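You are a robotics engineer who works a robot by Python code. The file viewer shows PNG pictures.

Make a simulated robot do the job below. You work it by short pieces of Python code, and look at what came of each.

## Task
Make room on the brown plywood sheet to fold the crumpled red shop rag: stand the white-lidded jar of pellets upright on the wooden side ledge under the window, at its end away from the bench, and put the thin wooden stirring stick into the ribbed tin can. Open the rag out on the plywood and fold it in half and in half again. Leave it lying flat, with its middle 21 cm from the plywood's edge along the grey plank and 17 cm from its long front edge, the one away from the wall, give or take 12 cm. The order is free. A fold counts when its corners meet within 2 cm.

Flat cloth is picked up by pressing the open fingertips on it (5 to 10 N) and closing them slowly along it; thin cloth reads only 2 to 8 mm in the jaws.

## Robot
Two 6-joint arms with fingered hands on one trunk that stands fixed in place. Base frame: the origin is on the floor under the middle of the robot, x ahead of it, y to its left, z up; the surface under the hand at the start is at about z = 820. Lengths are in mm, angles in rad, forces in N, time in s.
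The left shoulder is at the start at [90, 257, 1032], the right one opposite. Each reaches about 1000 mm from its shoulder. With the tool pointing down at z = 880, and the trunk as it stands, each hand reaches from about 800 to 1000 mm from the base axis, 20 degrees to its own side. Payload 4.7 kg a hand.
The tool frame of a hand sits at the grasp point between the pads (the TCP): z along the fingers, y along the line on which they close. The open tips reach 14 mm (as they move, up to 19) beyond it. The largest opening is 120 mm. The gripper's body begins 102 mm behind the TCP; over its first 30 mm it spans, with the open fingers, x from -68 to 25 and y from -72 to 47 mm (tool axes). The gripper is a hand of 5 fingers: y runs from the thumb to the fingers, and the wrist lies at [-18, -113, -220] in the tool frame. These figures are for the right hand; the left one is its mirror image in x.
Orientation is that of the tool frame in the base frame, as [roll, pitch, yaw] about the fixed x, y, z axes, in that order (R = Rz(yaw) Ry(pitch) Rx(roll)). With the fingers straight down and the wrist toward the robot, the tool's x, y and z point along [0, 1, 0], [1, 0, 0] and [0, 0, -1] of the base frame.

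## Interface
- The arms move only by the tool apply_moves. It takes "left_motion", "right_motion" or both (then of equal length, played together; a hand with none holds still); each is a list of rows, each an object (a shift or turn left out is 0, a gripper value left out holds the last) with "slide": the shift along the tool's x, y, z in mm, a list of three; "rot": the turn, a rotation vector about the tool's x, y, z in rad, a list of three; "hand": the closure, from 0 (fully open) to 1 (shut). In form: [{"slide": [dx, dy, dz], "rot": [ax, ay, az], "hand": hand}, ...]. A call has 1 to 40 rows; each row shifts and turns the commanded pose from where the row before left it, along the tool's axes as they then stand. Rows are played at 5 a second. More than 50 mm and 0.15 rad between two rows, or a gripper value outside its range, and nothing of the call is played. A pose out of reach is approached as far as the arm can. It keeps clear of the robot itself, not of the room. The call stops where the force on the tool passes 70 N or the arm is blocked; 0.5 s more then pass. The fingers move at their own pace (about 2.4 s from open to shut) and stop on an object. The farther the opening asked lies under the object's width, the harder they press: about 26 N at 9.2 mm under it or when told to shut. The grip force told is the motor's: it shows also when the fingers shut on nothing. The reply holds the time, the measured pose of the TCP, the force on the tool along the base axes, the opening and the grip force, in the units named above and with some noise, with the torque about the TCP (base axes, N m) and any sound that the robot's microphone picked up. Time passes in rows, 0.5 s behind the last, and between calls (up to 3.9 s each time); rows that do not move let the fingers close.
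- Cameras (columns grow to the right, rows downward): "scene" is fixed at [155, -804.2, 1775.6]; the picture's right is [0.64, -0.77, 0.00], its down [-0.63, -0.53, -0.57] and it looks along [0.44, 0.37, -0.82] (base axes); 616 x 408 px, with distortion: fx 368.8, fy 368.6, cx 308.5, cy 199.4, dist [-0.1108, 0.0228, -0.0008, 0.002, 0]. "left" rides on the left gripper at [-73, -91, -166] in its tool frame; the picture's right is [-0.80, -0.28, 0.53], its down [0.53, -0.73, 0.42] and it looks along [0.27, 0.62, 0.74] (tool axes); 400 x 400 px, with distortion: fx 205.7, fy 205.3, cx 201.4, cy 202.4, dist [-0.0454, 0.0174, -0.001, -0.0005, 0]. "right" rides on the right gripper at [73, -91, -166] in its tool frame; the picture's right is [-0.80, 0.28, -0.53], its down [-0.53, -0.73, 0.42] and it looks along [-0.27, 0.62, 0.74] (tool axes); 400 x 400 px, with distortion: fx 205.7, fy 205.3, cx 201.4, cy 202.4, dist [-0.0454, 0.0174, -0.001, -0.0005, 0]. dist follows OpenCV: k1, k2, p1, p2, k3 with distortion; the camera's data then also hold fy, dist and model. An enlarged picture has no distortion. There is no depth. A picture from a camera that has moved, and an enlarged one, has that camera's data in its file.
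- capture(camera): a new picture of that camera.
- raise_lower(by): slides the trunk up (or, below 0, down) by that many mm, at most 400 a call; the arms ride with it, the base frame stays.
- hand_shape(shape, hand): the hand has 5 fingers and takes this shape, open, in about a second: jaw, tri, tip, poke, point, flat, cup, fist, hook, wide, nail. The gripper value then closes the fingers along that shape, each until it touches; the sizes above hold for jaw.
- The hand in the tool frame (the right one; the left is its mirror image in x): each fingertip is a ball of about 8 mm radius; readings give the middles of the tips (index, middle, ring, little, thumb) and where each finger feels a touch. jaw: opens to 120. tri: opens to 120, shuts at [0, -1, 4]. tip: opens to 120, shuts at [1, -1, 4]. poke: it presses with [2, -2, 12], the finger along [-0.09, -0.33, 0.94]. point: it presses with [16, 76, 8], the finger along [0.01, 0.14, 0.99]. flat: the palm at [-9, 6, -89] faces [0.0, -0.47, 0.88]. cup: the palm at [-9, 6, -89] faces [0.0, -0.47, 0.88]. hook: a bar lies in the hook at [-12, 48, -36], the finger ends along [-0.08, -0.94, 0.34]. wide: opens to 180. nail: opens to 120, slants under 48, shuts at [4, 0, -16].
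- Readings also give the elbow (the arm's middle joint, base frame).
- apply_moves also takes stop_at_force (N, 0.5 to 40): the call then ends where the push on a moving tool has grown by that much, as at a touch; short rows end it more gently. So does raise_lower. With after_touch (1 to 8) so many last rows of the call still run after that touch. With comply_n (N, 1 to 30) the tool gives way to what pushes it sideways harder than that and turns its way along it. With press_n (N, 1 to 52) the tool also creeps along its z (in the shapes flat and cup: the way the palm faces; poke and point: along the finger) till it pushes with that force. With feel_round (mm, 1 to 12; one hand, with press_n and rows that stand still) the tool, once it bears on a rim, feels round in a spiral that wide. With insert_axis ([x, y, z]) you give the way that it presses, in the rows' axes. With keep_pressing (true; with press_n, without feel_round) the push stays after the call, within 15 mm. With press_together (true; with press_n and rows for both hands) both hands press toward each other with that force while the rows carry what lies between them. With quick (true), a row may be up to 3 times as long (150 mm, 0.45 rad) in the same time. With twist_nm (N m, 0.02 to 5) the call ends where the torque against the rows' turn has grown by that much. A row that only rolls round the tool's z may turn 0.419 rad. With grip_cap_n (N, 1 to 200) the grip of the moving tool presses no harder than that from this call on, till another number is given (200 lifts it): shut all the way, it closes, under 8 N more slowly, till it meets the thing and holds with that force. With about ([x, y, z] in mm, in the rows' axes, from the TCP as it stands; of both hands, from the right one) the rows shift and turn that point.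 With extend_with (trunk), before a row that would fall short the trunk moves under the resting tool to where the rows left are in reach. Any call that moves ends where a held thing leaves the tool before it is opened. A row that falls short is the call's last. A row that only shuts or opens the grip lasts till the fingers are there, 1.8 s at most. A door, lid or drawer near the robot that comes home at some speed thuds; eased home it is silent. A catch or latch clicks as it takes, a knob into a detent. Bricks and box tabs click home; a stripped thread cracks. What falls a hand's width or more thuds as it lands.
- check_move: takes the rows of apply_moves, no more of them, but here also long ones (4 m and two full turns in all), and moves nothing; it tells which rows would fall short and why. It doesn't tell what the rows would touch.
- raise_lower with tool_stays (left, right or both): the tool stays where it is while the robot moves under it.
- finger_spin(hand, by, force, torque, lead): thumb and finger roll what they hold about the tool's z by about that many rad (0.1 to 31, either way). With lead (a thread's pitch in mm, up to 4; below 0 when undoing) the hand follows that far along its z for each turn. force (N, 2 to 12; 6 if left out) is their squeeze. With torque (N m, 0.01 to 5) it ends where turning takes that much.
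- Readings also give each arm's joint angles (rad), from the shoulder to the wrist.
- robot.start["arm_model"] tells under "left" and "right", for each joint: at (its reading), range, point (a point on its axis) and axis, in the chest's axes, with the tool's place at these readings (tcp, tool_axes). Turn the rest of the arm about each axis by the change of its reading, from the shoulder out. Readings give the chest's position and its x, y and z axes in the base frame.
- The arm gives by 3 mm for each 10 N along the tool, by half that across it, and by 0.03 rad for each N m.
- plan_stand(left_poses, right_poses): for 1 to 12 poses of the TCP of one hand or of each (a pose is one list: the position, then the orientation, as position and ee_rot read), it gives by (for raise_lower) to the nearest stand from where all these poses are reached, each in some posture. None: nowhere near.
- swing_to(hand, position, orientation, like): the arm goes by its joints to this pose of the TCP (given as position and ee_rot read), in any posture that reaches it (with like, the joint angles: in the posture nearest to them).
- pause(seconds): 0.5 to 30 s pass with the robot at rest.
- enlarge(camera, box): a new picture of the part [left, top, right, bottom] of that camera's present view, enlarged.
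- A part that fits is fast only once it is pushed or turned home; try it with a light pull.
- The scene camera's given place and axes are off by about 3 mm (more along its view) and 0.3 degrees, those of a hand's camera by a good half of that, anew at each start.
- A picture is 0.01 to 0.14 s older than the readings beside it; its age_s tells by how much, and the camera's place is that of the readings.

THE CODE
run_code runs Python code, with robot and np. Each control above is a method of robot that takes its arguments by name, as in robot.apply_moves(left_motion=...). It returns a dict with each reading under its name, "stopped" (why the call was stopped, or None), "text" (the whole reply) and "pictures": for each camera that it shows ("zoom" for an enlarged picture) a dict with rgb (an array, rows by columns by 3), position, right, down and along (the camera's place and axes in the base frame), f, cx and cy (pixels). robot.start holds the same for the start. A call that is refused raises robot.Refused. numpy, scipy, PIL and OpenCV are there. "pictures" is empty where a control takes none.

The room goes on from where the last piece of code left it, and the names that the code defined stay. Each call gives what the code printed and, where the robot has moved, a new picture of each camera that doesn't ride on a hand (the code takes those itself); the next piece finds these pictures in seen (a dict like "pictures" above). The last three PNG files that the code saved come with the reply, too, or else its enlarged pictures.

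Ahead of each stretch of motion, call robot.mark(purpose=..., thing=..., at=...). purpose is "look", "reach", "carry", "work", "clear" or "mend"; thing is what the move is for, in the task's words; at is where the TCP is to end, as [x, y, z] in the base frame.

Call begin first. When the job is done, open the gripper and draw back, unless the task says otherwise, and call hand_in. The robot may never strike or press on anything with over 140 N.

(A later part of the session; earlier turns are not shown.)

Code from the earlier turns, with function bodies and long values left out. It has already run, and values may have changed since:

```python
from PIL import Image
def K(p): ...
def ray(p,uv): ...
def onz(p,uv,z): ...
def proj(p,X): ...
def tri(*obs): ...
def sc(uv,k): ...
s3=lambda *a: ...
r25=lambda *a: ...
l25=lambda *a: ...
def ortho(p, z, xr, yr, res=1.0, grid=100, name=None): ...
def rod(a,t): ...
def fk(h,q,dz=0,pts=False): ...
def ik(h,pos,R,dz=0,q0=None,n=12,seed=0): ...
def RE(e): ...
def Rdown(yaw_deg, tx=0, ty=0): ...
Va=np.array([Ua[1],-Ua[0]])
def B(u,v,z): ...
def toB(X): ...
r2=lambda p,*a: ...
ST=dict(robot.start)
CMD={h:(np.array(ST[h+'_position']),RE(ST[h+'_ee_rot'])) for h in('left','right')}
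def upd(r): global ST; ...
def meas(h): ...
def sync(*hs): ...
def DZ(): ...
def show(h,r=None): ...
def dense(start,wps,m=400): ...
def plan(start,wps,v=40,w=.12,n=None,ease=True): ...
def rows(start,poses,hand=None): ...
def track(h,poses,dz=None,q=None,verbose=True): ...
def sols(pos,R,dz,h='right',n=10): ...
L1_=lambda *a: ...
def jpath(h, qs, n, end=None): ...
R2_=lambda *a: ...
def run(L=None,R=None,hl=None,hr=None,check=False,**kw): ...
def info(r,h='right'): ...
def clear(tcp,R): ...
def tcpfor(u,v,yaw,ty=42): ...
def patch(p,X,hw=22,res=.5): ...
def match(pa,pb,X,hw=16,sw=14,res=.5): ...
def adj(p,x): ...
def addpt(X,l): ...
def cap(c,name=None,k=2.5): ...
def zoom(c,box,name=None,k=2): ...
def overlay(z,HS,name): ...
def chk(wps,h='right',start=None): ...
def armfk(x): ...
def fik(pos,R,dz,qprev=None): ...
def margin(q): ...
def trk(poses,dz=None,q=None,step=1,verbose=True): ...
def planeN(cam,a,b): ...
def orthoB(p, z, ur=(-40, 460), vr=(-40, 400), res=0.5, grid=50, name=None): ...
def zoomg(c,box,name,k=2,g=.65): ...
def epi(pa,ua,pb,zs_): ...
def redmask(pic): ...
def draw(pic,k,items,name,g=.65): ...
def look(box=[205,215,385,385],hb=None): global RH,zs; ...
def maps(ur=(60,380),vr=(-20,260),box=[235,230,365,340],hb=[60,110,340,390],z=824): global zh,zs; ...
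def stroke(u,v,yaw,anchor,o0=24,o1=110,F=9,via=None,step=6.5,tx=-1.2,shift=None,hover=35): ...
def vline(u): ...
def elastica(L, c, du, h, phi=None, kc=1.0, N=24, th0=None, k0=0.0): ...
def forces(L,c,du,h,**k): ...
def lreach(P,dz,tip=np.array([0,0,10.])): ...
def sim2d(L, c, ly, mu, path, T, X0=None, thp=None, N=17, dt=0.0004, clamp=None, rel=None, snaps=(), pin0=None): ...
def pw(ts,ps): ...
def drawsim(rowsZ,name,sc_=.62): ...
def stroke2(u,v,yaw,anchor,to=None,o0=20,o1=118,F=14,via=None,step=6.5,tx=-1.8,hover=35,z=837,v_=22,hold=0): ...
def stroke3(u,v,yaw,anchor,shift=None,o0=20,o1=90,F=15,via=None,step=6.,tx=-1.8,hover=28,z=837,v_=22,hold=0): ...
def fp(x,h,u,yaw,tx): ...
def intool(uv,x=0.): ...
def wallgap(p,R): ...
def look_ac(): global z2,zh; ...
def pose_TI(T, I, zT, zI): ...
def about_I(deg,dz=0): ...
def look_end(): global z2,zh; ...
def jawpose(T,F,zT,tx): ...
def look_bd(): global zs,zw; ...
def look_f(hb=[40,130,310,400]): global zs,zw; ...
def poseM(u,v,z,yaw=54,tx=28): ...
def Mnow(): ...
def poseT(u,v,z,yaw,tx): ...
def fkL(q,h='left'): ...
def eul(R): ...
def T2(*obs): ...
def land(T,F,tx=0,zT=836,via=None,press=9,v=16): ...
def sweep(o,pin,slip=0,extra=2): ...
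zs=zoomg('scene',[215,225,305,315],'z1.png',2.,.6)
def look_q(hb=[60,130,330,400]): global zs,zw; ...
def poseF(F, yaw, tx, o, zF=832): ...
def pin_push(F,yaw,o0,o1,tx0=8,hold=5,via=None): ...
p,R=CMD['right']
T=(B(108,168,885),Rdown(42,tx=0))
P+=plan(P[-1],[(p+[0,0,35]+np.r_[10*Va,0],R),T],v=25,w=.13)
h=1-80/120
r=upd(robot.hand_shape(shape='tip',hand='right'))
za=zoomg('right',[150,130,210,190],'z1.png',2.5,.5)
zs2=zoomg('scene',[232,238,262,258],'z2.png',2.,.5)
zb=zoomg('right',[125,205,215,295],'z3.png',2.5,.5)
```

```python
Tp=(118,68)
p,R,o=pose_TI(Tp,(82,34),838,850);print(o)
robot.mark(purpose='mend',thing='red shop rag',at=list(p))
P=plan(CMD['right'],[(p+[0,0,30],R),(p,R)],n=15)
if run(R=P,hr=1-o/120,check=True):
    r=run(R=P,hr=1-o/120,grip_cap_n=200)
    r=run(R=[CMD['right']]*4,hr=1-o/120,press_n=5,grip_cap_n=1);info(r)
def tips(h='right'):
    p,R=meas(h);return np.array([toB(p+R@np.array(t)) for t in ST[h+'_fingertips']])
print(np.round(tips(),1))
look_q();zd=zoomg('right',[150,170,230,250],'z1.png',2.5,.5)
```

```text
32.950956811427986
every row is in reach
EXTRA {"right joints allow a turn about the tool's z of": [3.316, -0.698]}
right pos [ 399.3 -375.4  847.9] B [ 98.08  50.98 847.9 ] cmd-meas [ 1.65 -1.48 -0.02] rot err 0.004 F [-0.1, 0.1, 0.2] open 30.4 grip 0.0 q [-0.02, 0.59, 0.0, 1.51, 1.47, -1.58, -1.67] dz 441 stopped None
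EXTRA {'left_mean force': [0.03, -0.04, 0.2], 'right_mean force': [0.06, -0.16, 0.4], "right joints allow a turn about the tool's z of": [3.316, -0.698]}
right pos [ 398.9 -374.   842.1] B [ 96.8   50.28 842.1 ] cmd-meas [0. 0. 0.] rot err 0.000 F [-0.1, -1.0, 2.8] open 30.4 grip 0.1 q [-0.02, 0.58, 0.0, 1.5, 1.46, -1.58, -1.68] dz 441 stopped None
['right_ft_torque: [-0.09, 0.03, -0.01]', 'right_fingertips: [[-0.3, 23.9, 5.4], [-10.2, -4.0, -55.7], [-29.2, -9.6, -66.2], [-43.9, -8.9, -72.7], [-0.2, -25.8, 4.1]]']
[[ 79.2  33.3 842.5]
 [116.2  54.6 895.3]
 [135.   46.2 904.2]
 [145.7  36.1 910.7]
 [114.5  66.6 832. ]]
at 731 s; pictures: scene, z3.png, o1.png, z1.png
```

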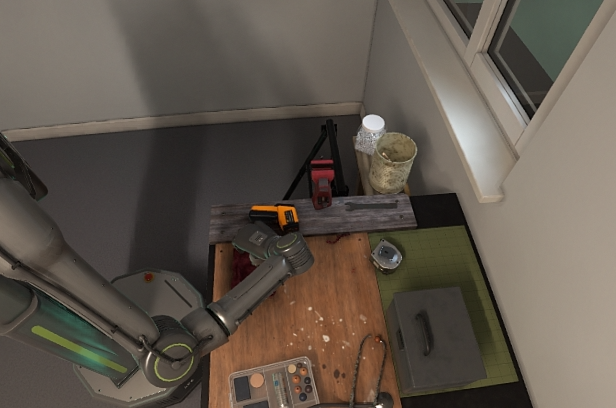

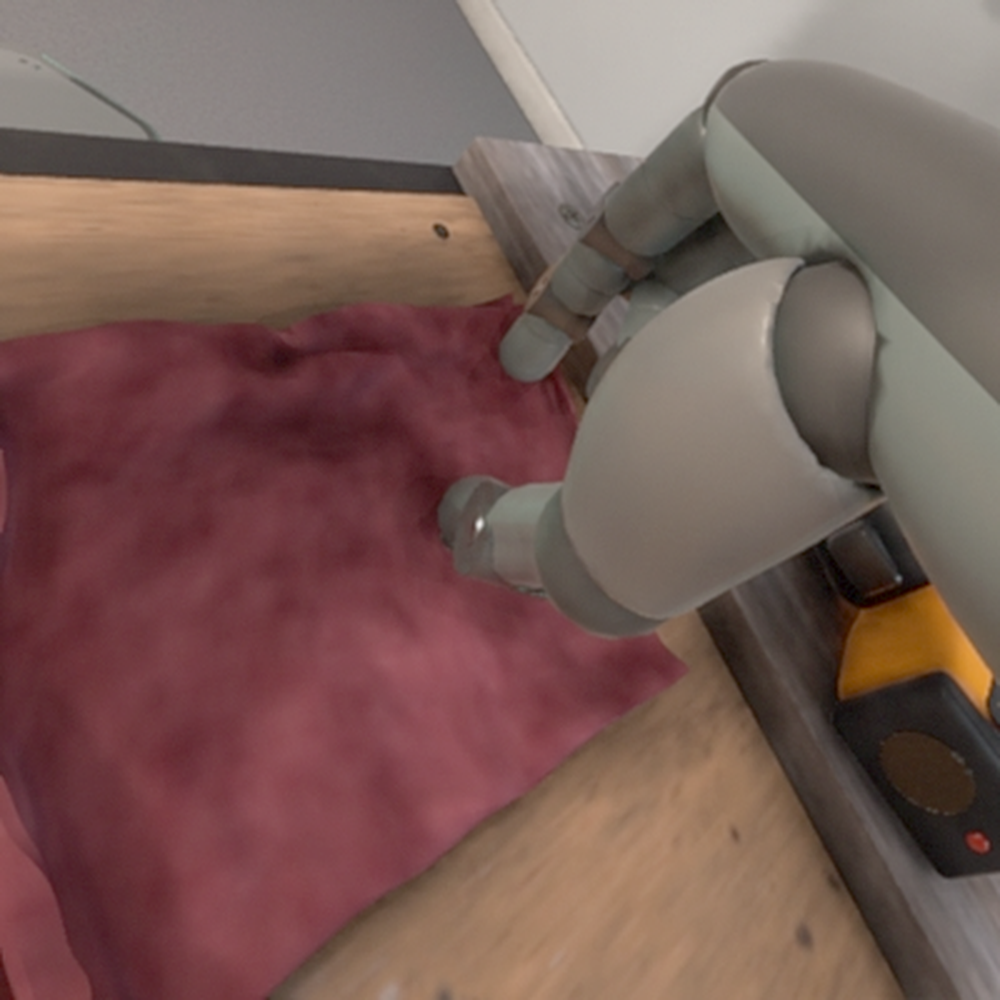

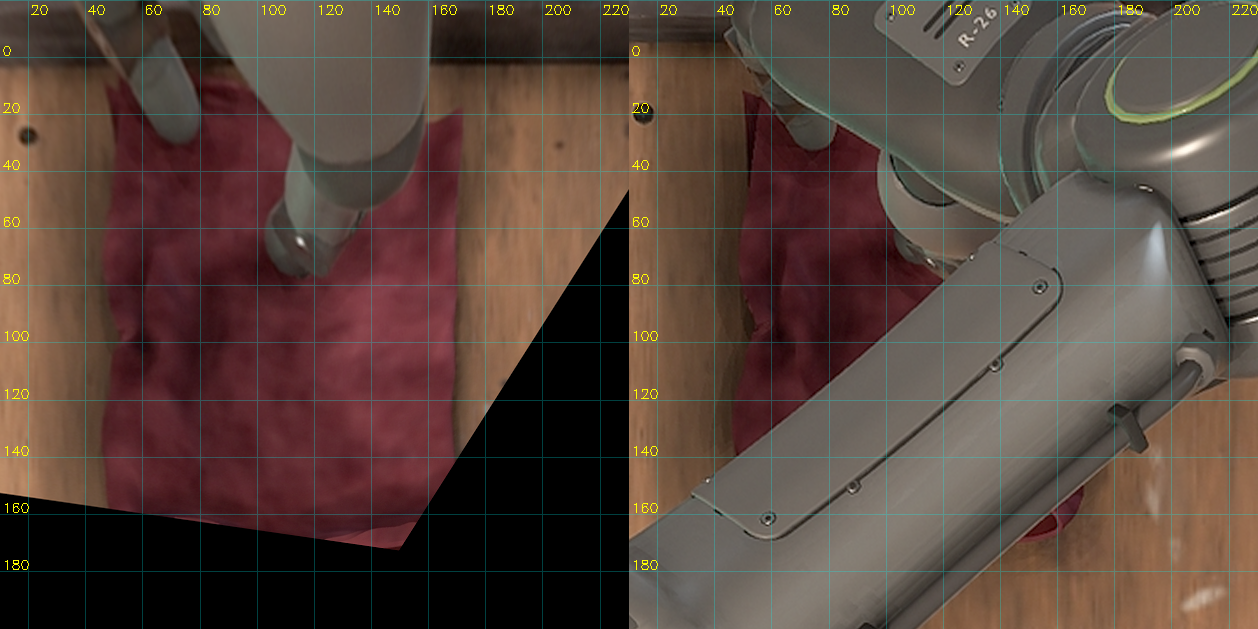

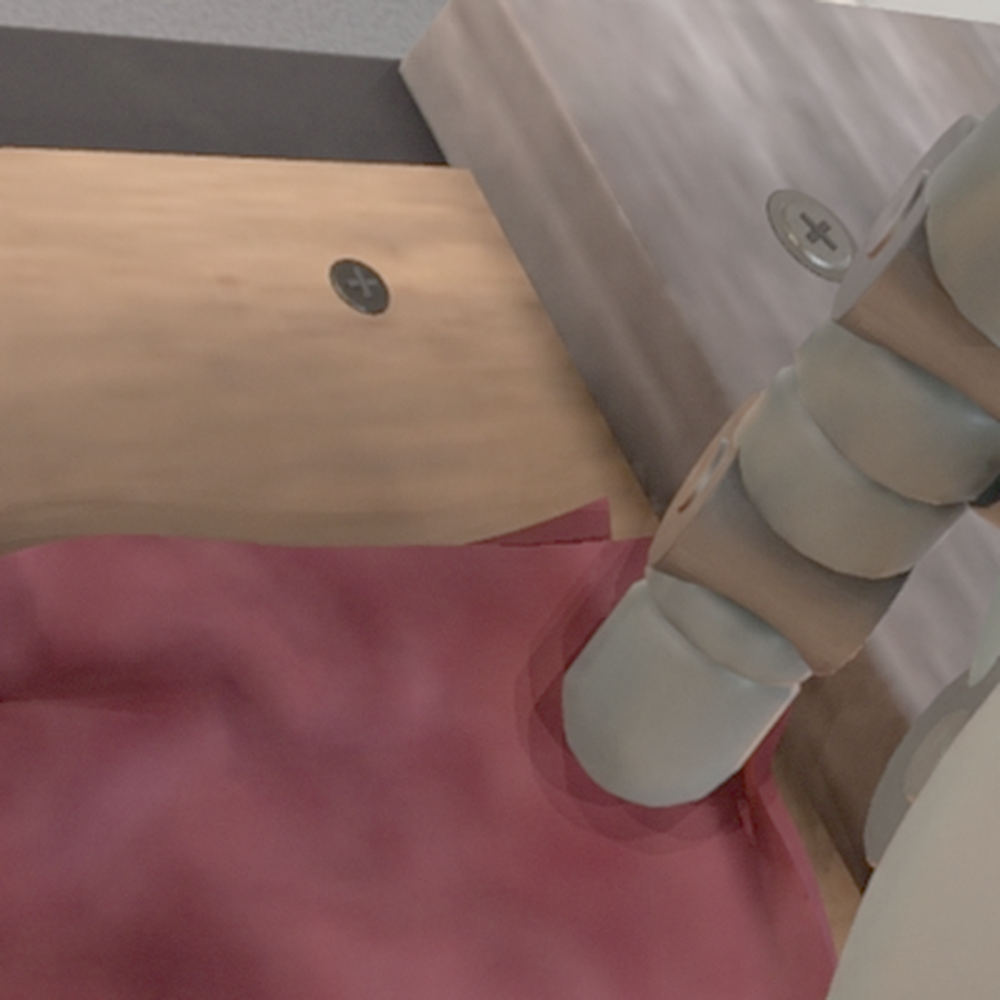

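```python
t=tips();T0=t[4];I0=t[0]
p0,R0=CMD['right'];pr,Rr,o0=pose_TI(T0[:2],I0[:2],T0[2],I0[2]);off=p0-pr;dR=R0@Rr.T;print(off,o0)
path=[(74,28,842),(69,23,841),(64,18,840),(61,15,839),(60,13.5,838),(60,13.5,836),(60,13.5,834),(60,13.5,832),(60,13.5,830.5),(60,13.5,830)]
P=[];H=[]
for i,(u,v,z) in enumerate(path):
    p,R,o=pose_TI(T0[:2],(u,v),T0[2]-min(1.,.3*(i+1)),z);P.append((p+off,dR@R));H.append(o-o0+ST['right_opening'])
H=[min(H[-1],h+3) for h in H];H[3:]=[H[-1]]*len(H[3:]);print(np.round(H,1))
robot.mark(purpose='mend',thing='red shop rag',at=list(P[-1][0]))
r=run(R=P,hr=[1-h/120 for h in H]);info(r);print(np.round(tips(),1))
zd=zoomg('right',[170,150,250,230],'z1.png',2.5,.5)
```

```text
[-0.55 -0.2   0.96] 31.717099674055845
[40.6 47.4 54.3 56.8 56.8 56.8 56.8 56.8 56.8 56.8]
EXTRA {"right joints allow a turn about the tool's z of": [3.491, -0.524]}
right pos [ 399.5 -358.1  836.6] B [ 85.98  38.61 836.6 ] cmd-meas [-0.4  -1.27 -1.36] rot err 0.006 F [-0.2, -1.1, 3.7] open 55.3 grip 0.7 q [-0.04, 0.5, 0.0, 1.68, 1.15, -1.6, -1.52] dz 441 stopped None
['right_ft_torque: [-0.15, 0.03, 0.02]', 'right_fingertips: [[0.1, 33.3, 5.4], [-10.1, -4.2, -58.0], [-29.3, -8.8, -67.5], [-41.9, -8.8, -75.8], [-0.3, -39.6, 3.8]]']
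[[ 62.1  15.4 831.5]
 [ 96.2  34.8 894.6]
 [113.   24.4 904.1]
 [121.8  15.4 912.5]
 [114.5  66.  832.5]]
at 734 s; pictures: scene, z1.png
```

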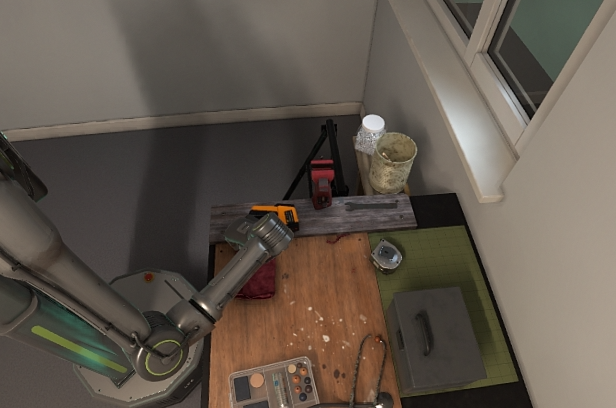

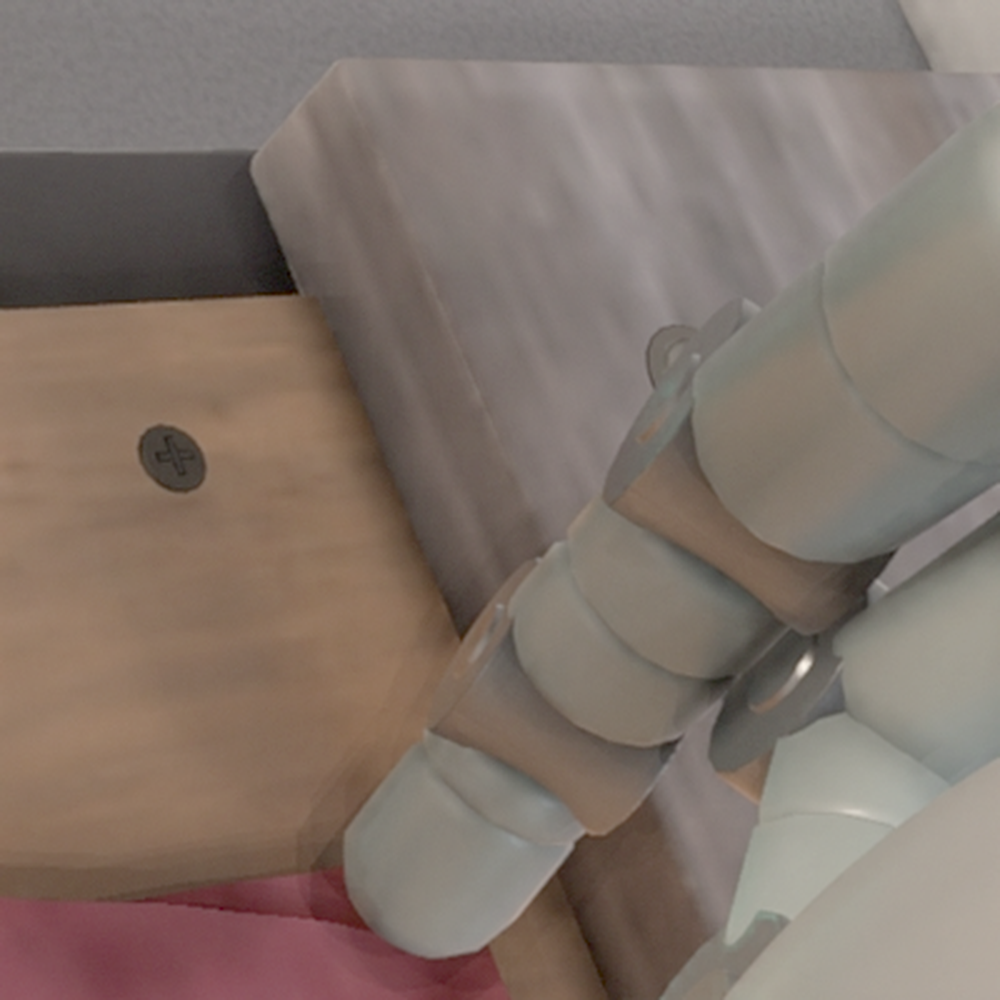

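```python
def proj(p,X):
    d=np.array(X)-p['position'];z=d@p['along'];return np.array([p['f']*(d@p['right'])/z+p['cx'],p.get('fy',p['f'])*(d@p['down'])/z+p['cy']])
zd=zoomg('right',[185,195,235,245],'z1.png',2.5,.5)
t=tips()
print(proj(zd,B(*t[0]))*2.5,proj(zd,B(t[0][0],t[0][1],824))*2.5)
Image.fromarray(orthoB(zd,824,(30,110),(-10,70),res=.1,grid=10)).save('o1.png')
```

```text
[429.06 503.94] [355.4  552.19]
at 734 s; pictures: z1.png, o1.png
```

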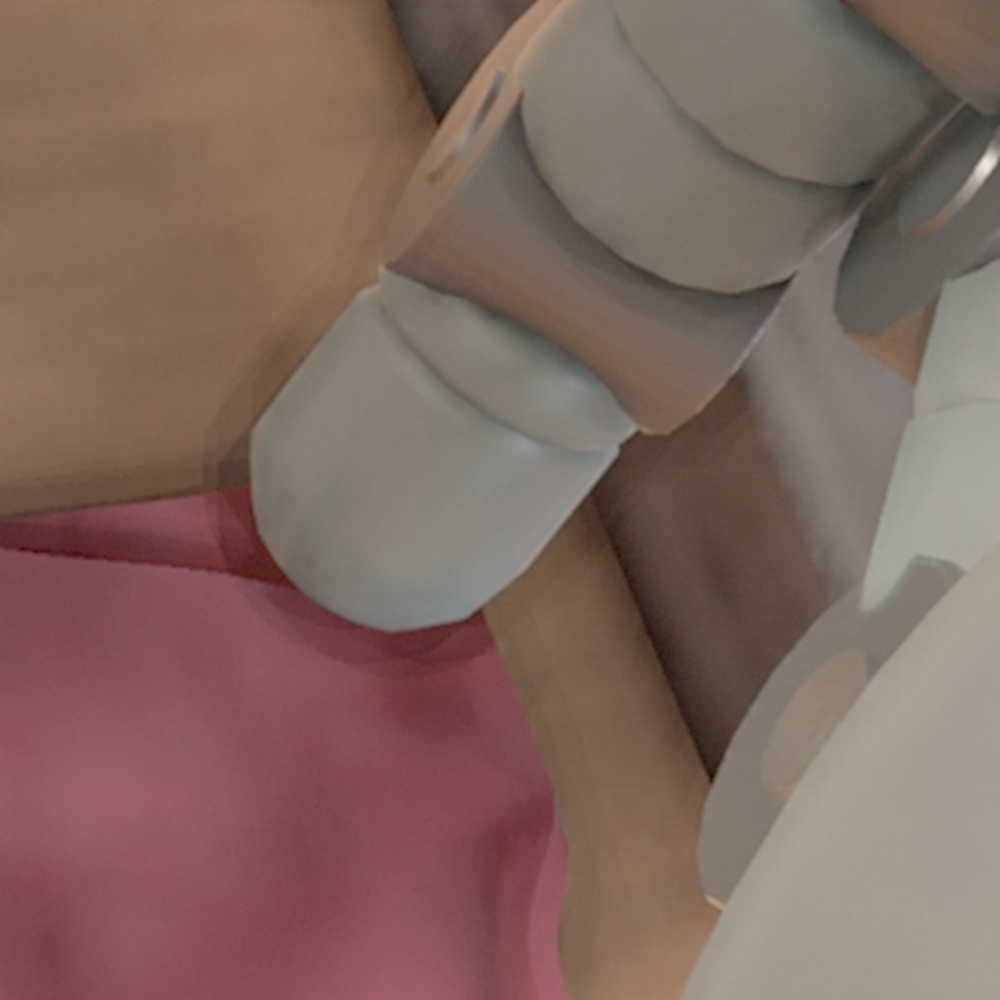

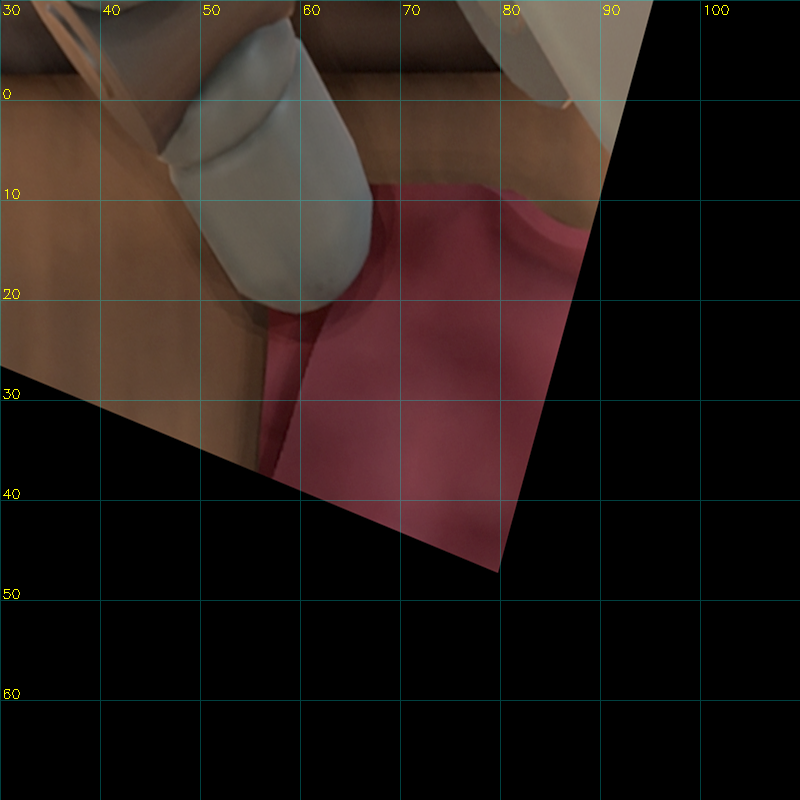

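```python
r=upd(robot.pause(seconds=12));print(ST['right_opening'],ST['right_force'])
p,R=CMD['right']
T=(B(110,168,882),Rdown(42,tx=0))
robot.mark(purpose='reach',thing='red shop rag',at=list(T[0]))
P=[(p+[0,0,3],R),(p+[0,0,8],R),(p+[0,0,15],R)]
P+=plan(P[-1],[(p+[0,0,35]+np.r_[10*Va,0],R),T],v=22,w=.1)
h=1-56.8/120
r=run(R=P,hr=[h,h]+[1-64/120]*4+[1-44/120]*(len(P)-6),grip_cap_n=200);sync('right')
look_q([20,110,310,400])
za=zoomg('right',[150,130,210,190],'z1.png',2.5,.5)
zs2=zoomg('scene',[232,238,262,258],'z2.png',2.,.5)
```

```text
54.8 [0.2, -0.7, 4.2]
EXTRA {"right joints allow a turn about the tool's z of": [2.443, -1.571]}
right pos [ 325.3 -464.   880.7] B [108.4  165.96 880.7 ] cmd-meas [-0.31 -2.58  1.3 ] rot err 0.003 F [-0.3, -0.3, 0.8] open 44.7 grip 0.0 q [-0.44, 0.84, 0.0, 1.95, 1.22, -0.89, -0.77] dz 442 stopped None
at 749 s; pictures: scene, o1.png, z1.png, z2.png
```

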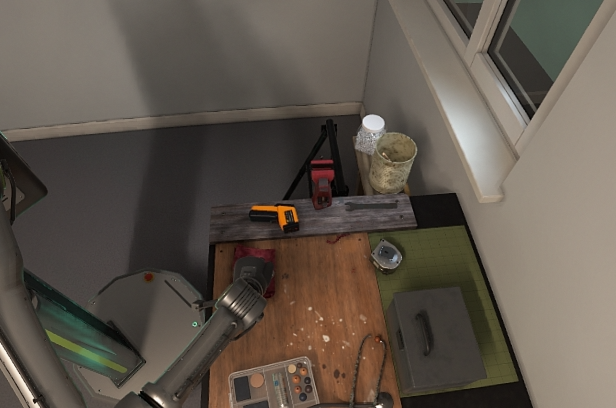

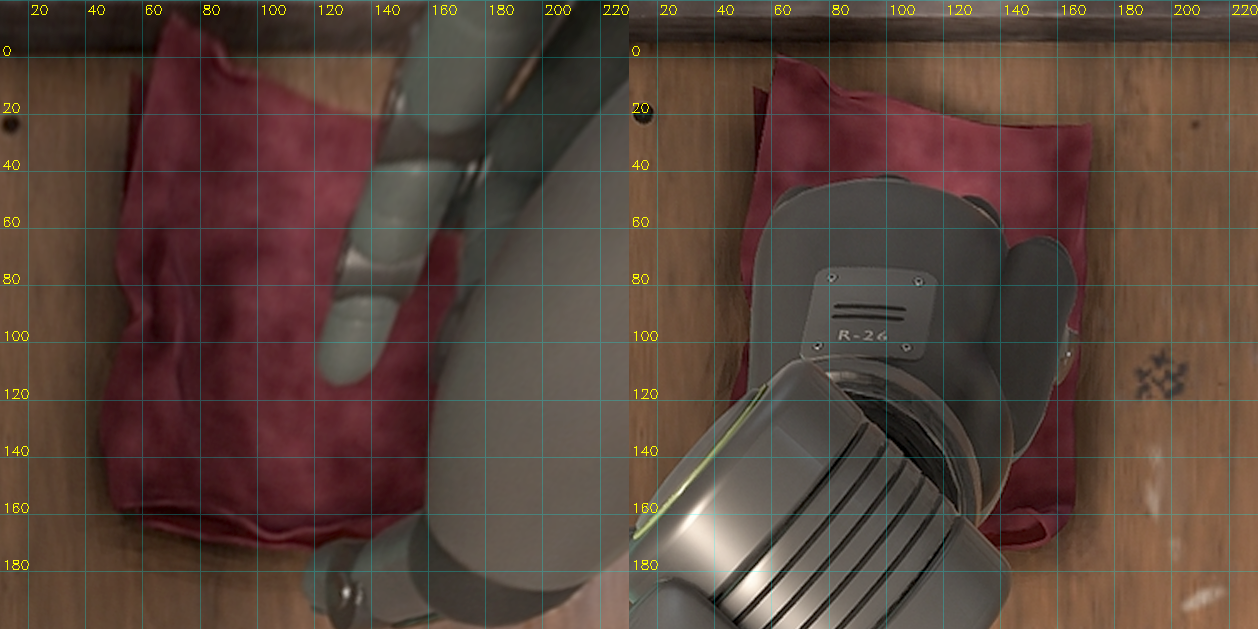

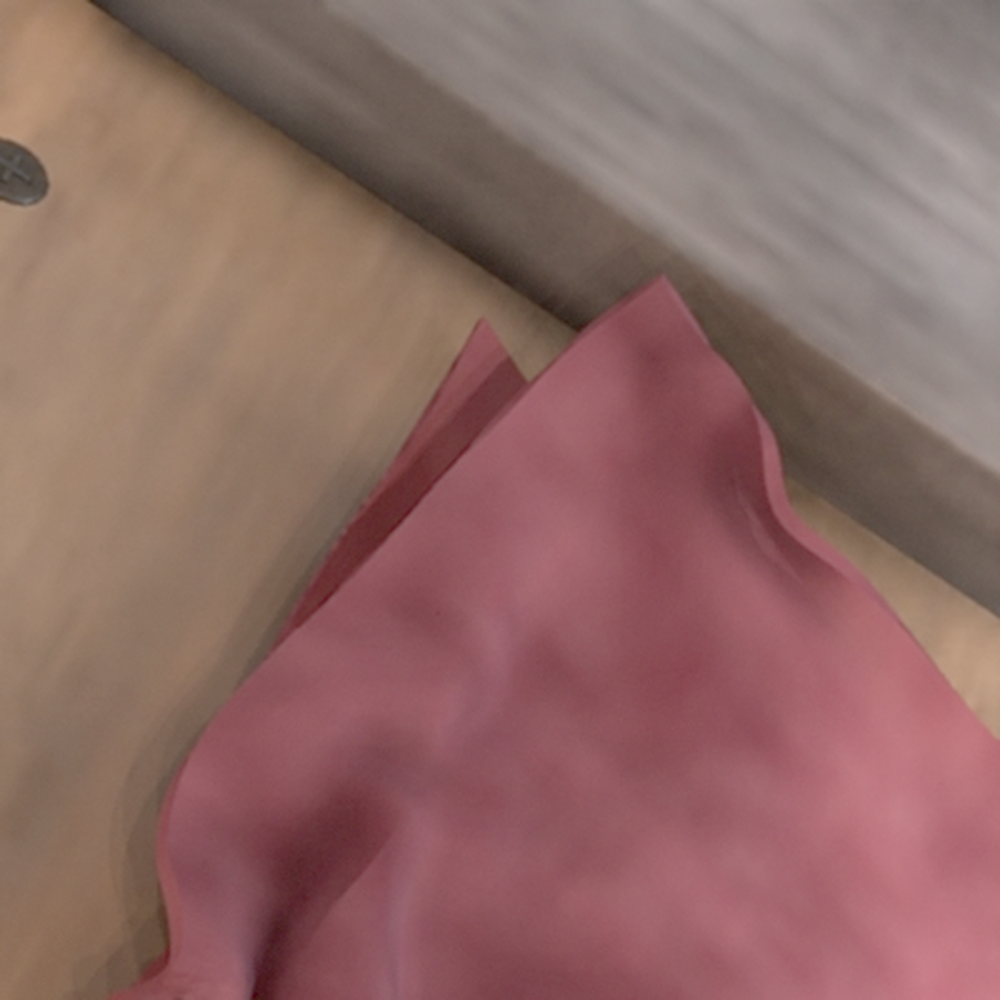

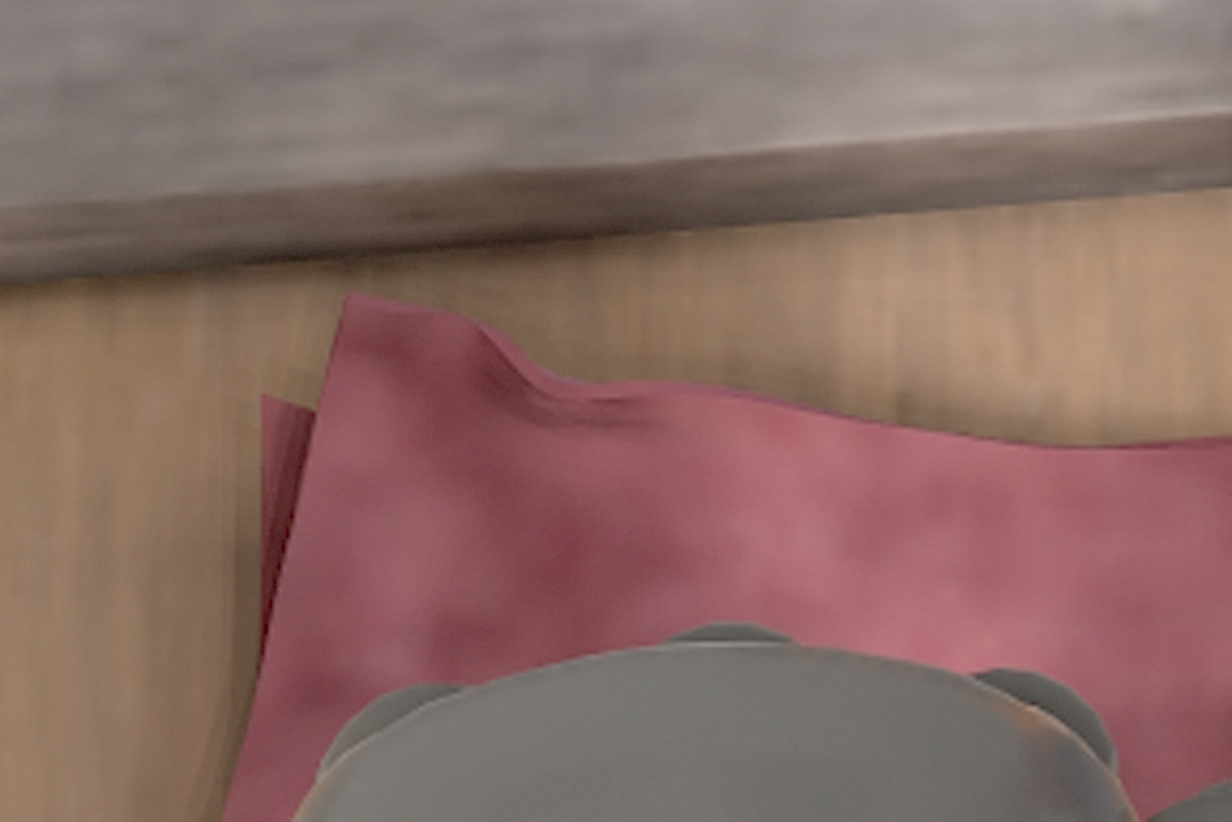

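```python
print('D',T2((zs2,(260,394),2),(za,(482,318),2.5)))
print('B',T2((zs2,(348,295),2),(za,(666,275),2.5)))
zb=zoomg('right',[125,205,215,295],'z3.png',2.5,.5)
zc=zoomg('scene',[255,280,285,302],'z2.png',2.,.5)
```

```text
D (array([ 55. ,  15.2, 835. ]), [0.1, 0.1])
B (array([ 66.1,  11.9, 848.4]), [0.1, 0.1])
at 749 s; pictures: z3.png, z2.png
```

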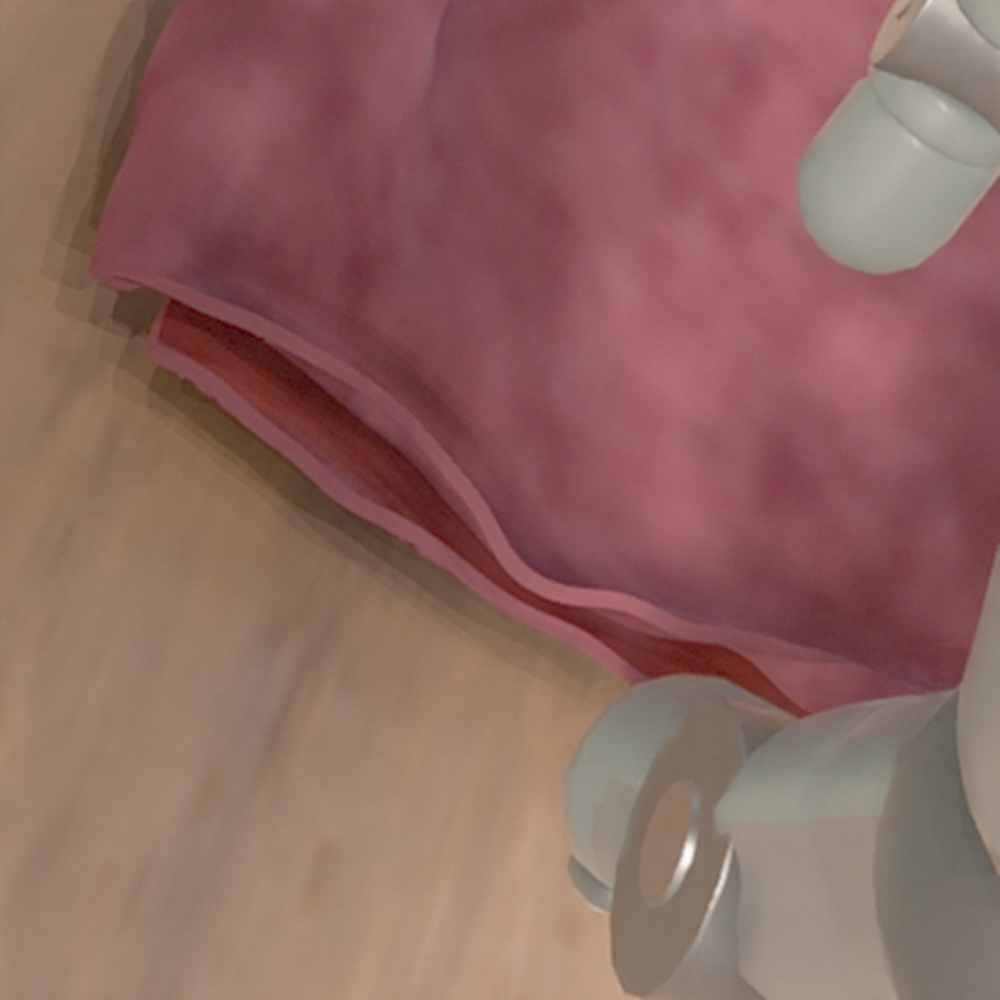

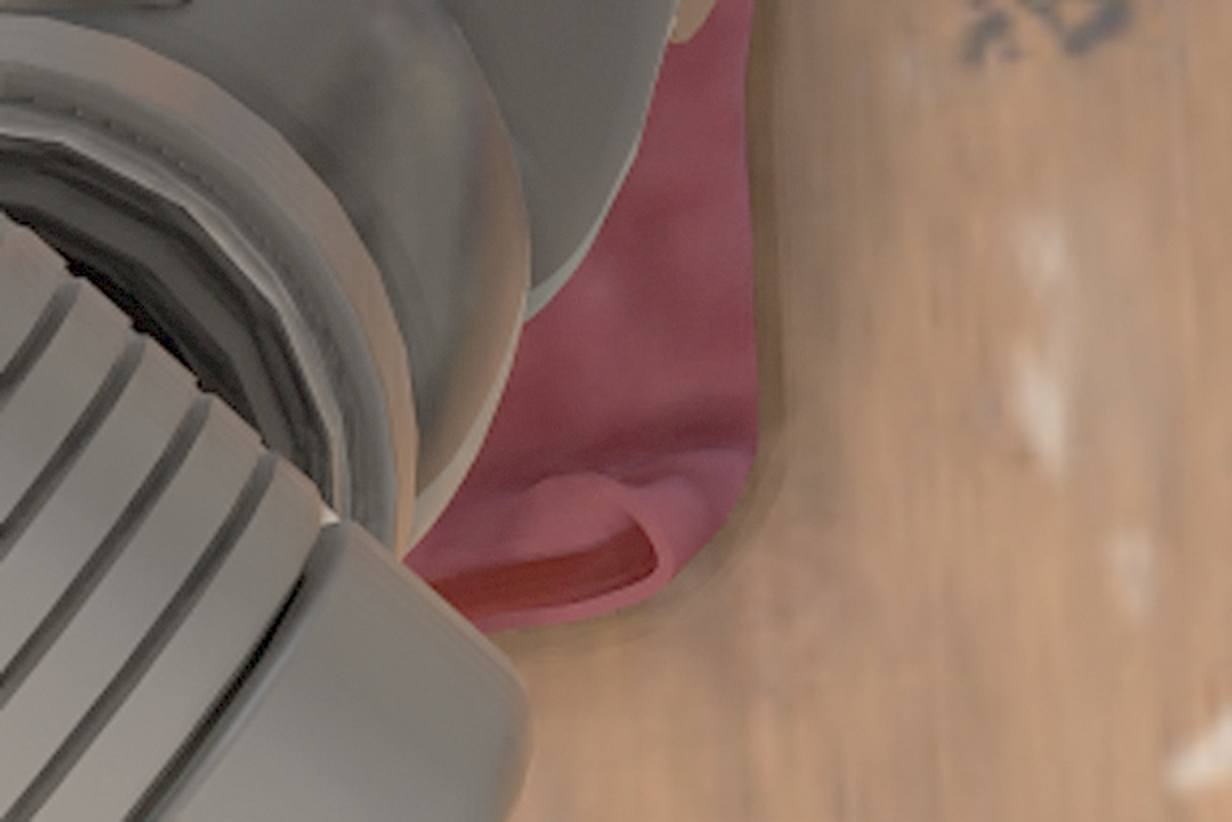

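```python
c=np.array([104.5,171.0]);dv=np.array([0.087,-0.996])
p,R,o=pose_TI(c-25*dv,c+24*dv,832.5,835);print(o)
robot.mark(purpose='reach',thing='red shop rag',at=list(p))
P=plan(CMD['right'],[(p+[0,0,20],R),(p,R)],v=9)
r=run(R=P,hr=1-o/120,grip_cap_n=200);print(np.round(tips(),1))
zb=zoomg('right',[140,200,240,300],'z3.png',2.5,.5)
```

```text
31.05357871756148
EXTRA {"right joints allow a turn about the tool's z of": [2.618, -1.745]}
right pos [ 317.9 -466.7  838.5] B [105.08 173.1  838.5 ] cmd-meas [ 1.35  1.73 -0.91] rot err 0.005 F [-0.2, 0.2, 0.0] open 30.6 grip 0.1 q [-0.46, 0.75, 0.0, 1.83, 1.28, -0.82, -0.94] dz 442 stopped None
[[107.4 148.7 834.1]
 [113.8 182.1 894.7]
 [133.8 187.8 902.9]
 [147.1 191.  911.7]
 [103.  196.8 834.1]]
at 751 s; pictures: scene, z3.png
```

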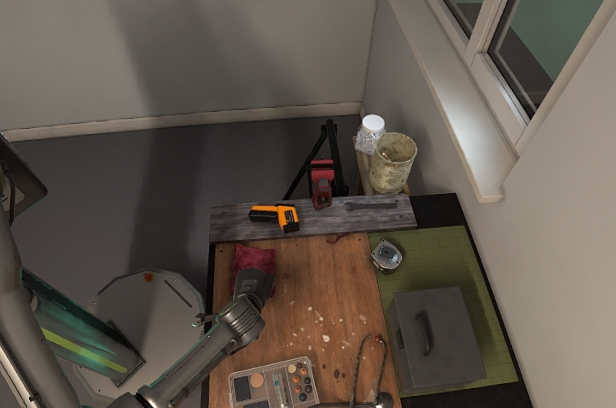

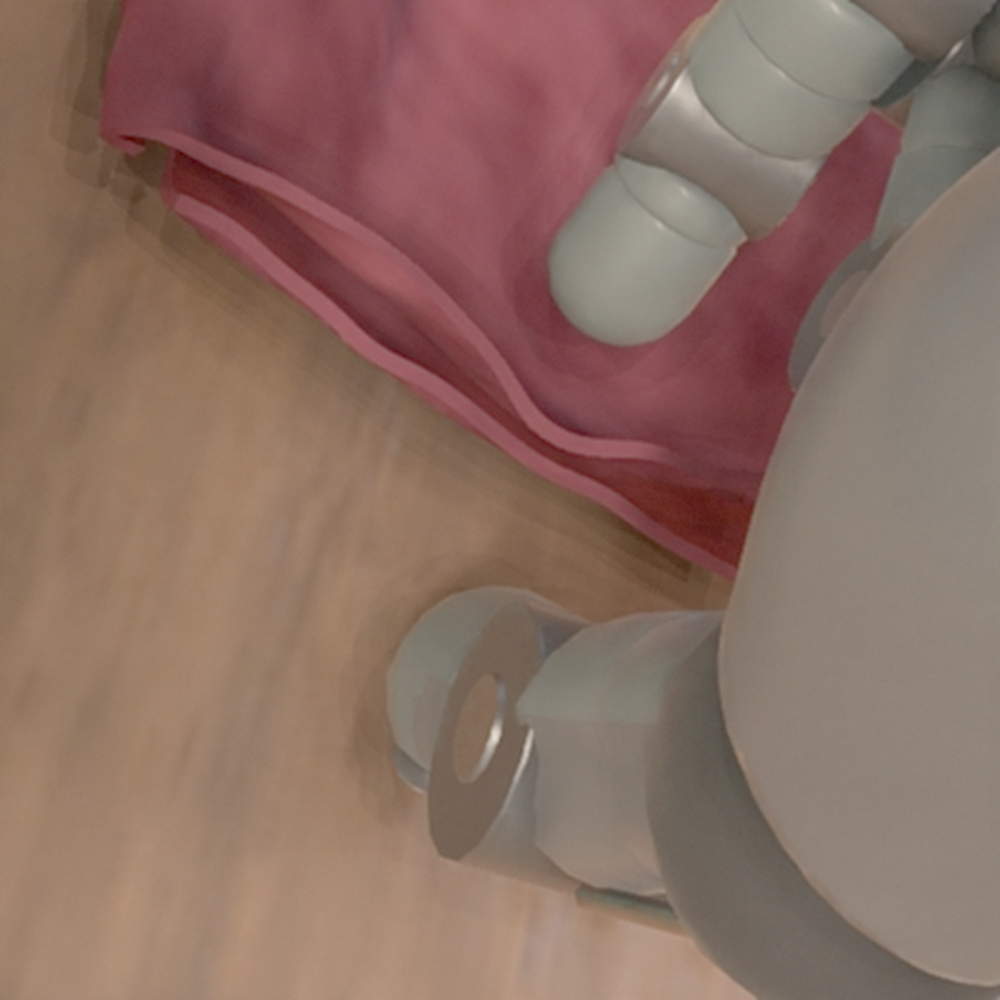

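```python
p,R=CMD['right']
robot.mark(purpose='work',thing='red shop rag',at=list(p-np.r_[4*Va,0]))
P=[(p-np.r_[Va*k,0],R) for k in (1.5,3,4,4,4,4,4)]
r=run(R=P,hr=1.0,grip_cap_n=10);info(r);print(np.round(tips(),1))
zb=zoomg('right',[140,200,240,300],'z2.png',2.5,.5);look_q([20,110,310,400])
```

```text
EXTRA {'left_mean force': [-0.06, -0.07, -0.09], 'right_mean force': [-0.12, -0.19, 0.2], "right joints allow a turn about the tool's z of": [2.618, -1.745]}
right pos [ 321.7 -464.   838.3] B [105.85 168.5  838.3 ] cmd-meas [ 0.38  1.86 -0.71] rot err 0.007 F [0.1, -0.1, -0.4] open 0.0 grip 10.0 q [-0.45, 0.74, 0.0, 1.84, 1.27, -0.83, -0.93] dz 442 stopped None
['right_ft_torque: [0.0, -0.02, 0.0]', 'right_fingertips: [[1.4, 6.2, 5.3], [-9.8, -4.2, -58.9], [-29.6, -8.7, -67.4], [-44.0, -8.5, -76.5], [1.2, -11.4, 4.5]]']
[[105.  161.9 833.3]
 [114.7 176.6 897. ]
 [133.9 183.1 905.3]
 [148.2 184.6 914.5]
 [103.8 179.5 833.2]]
at 753 s; pictures: scene, z3.png, z1.png, o1.png
```

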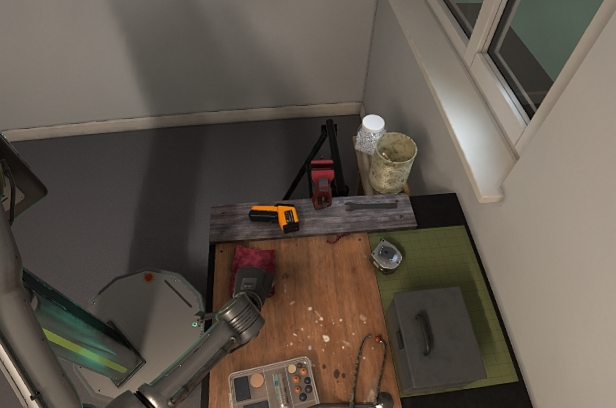

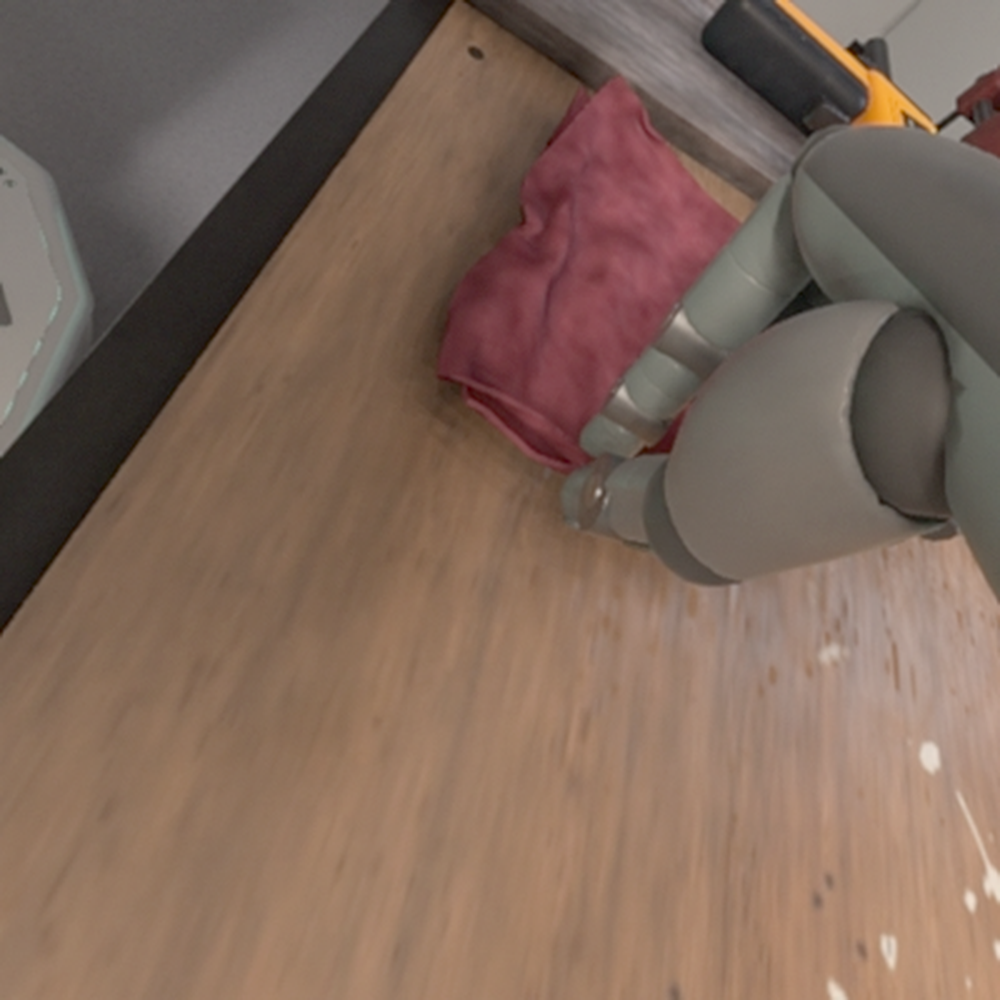

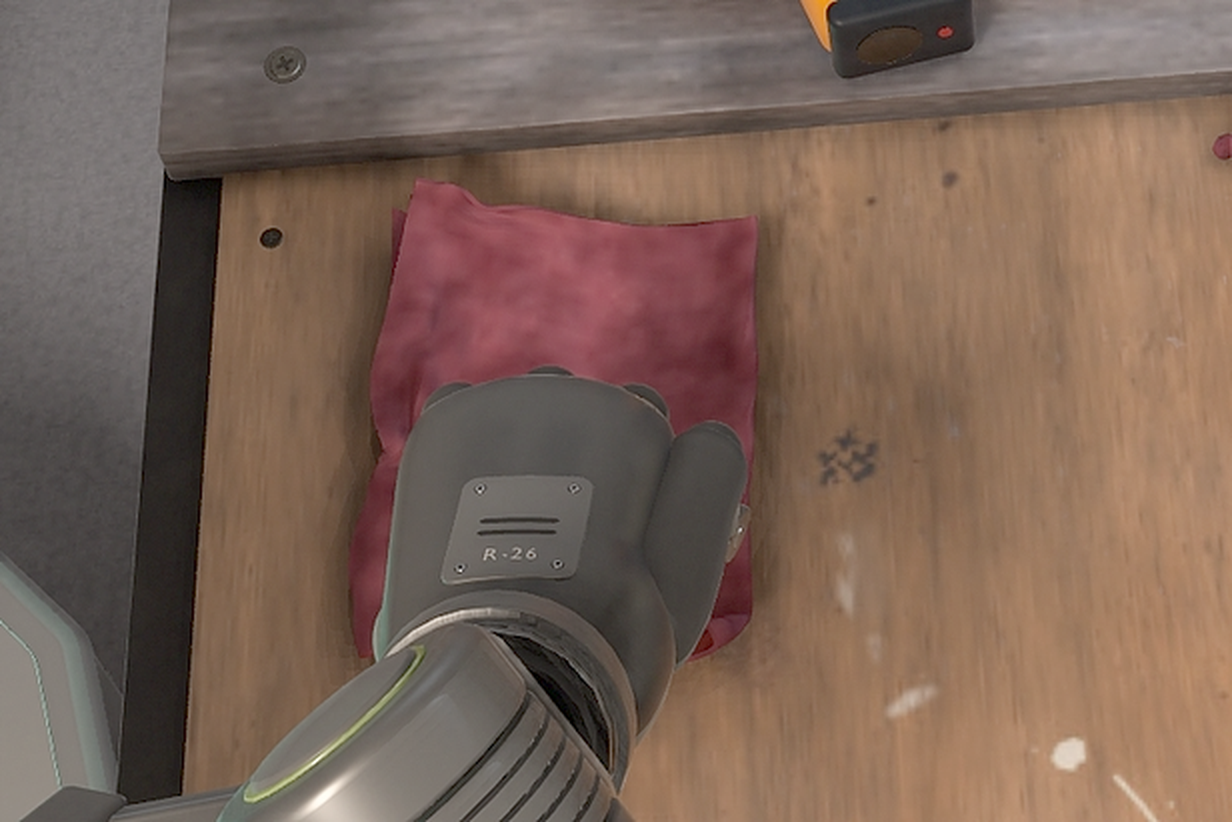

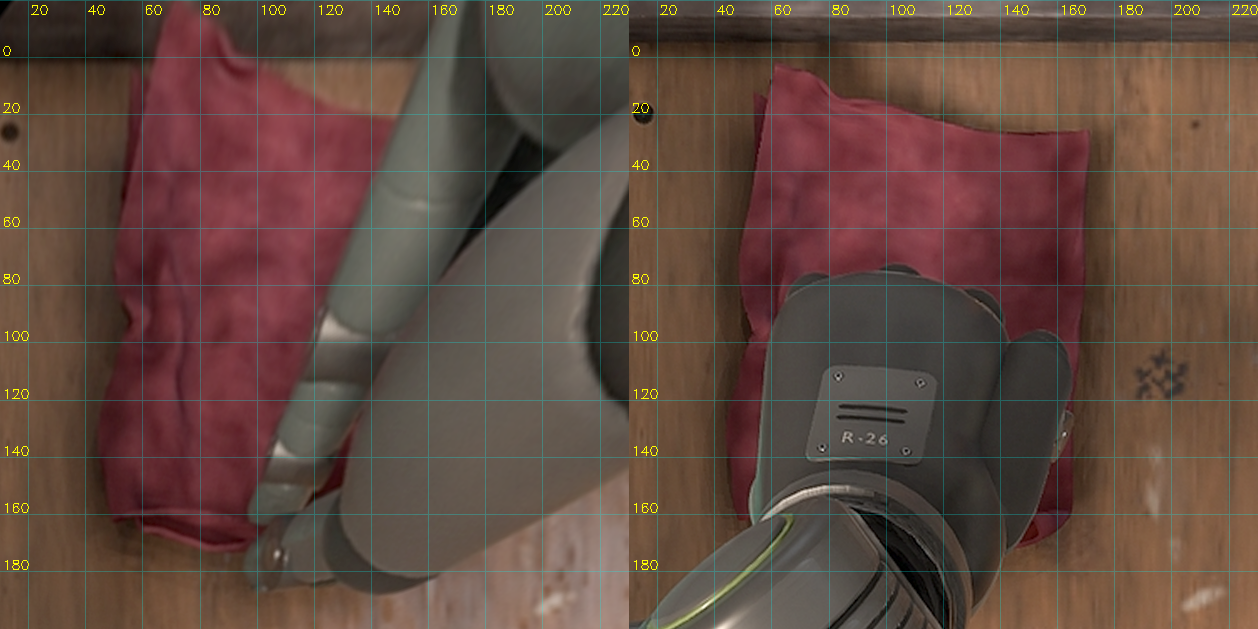

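View z2.png

```text
The path z2.png is not an absolute path, it should start with `/`. Maybe you meant /z2.png?
```

```python
zb=zoomg('right',[160,215,220,275],'z2.png',2.5,.5)
```

```text
at 753 s; pictures: z2.png
```

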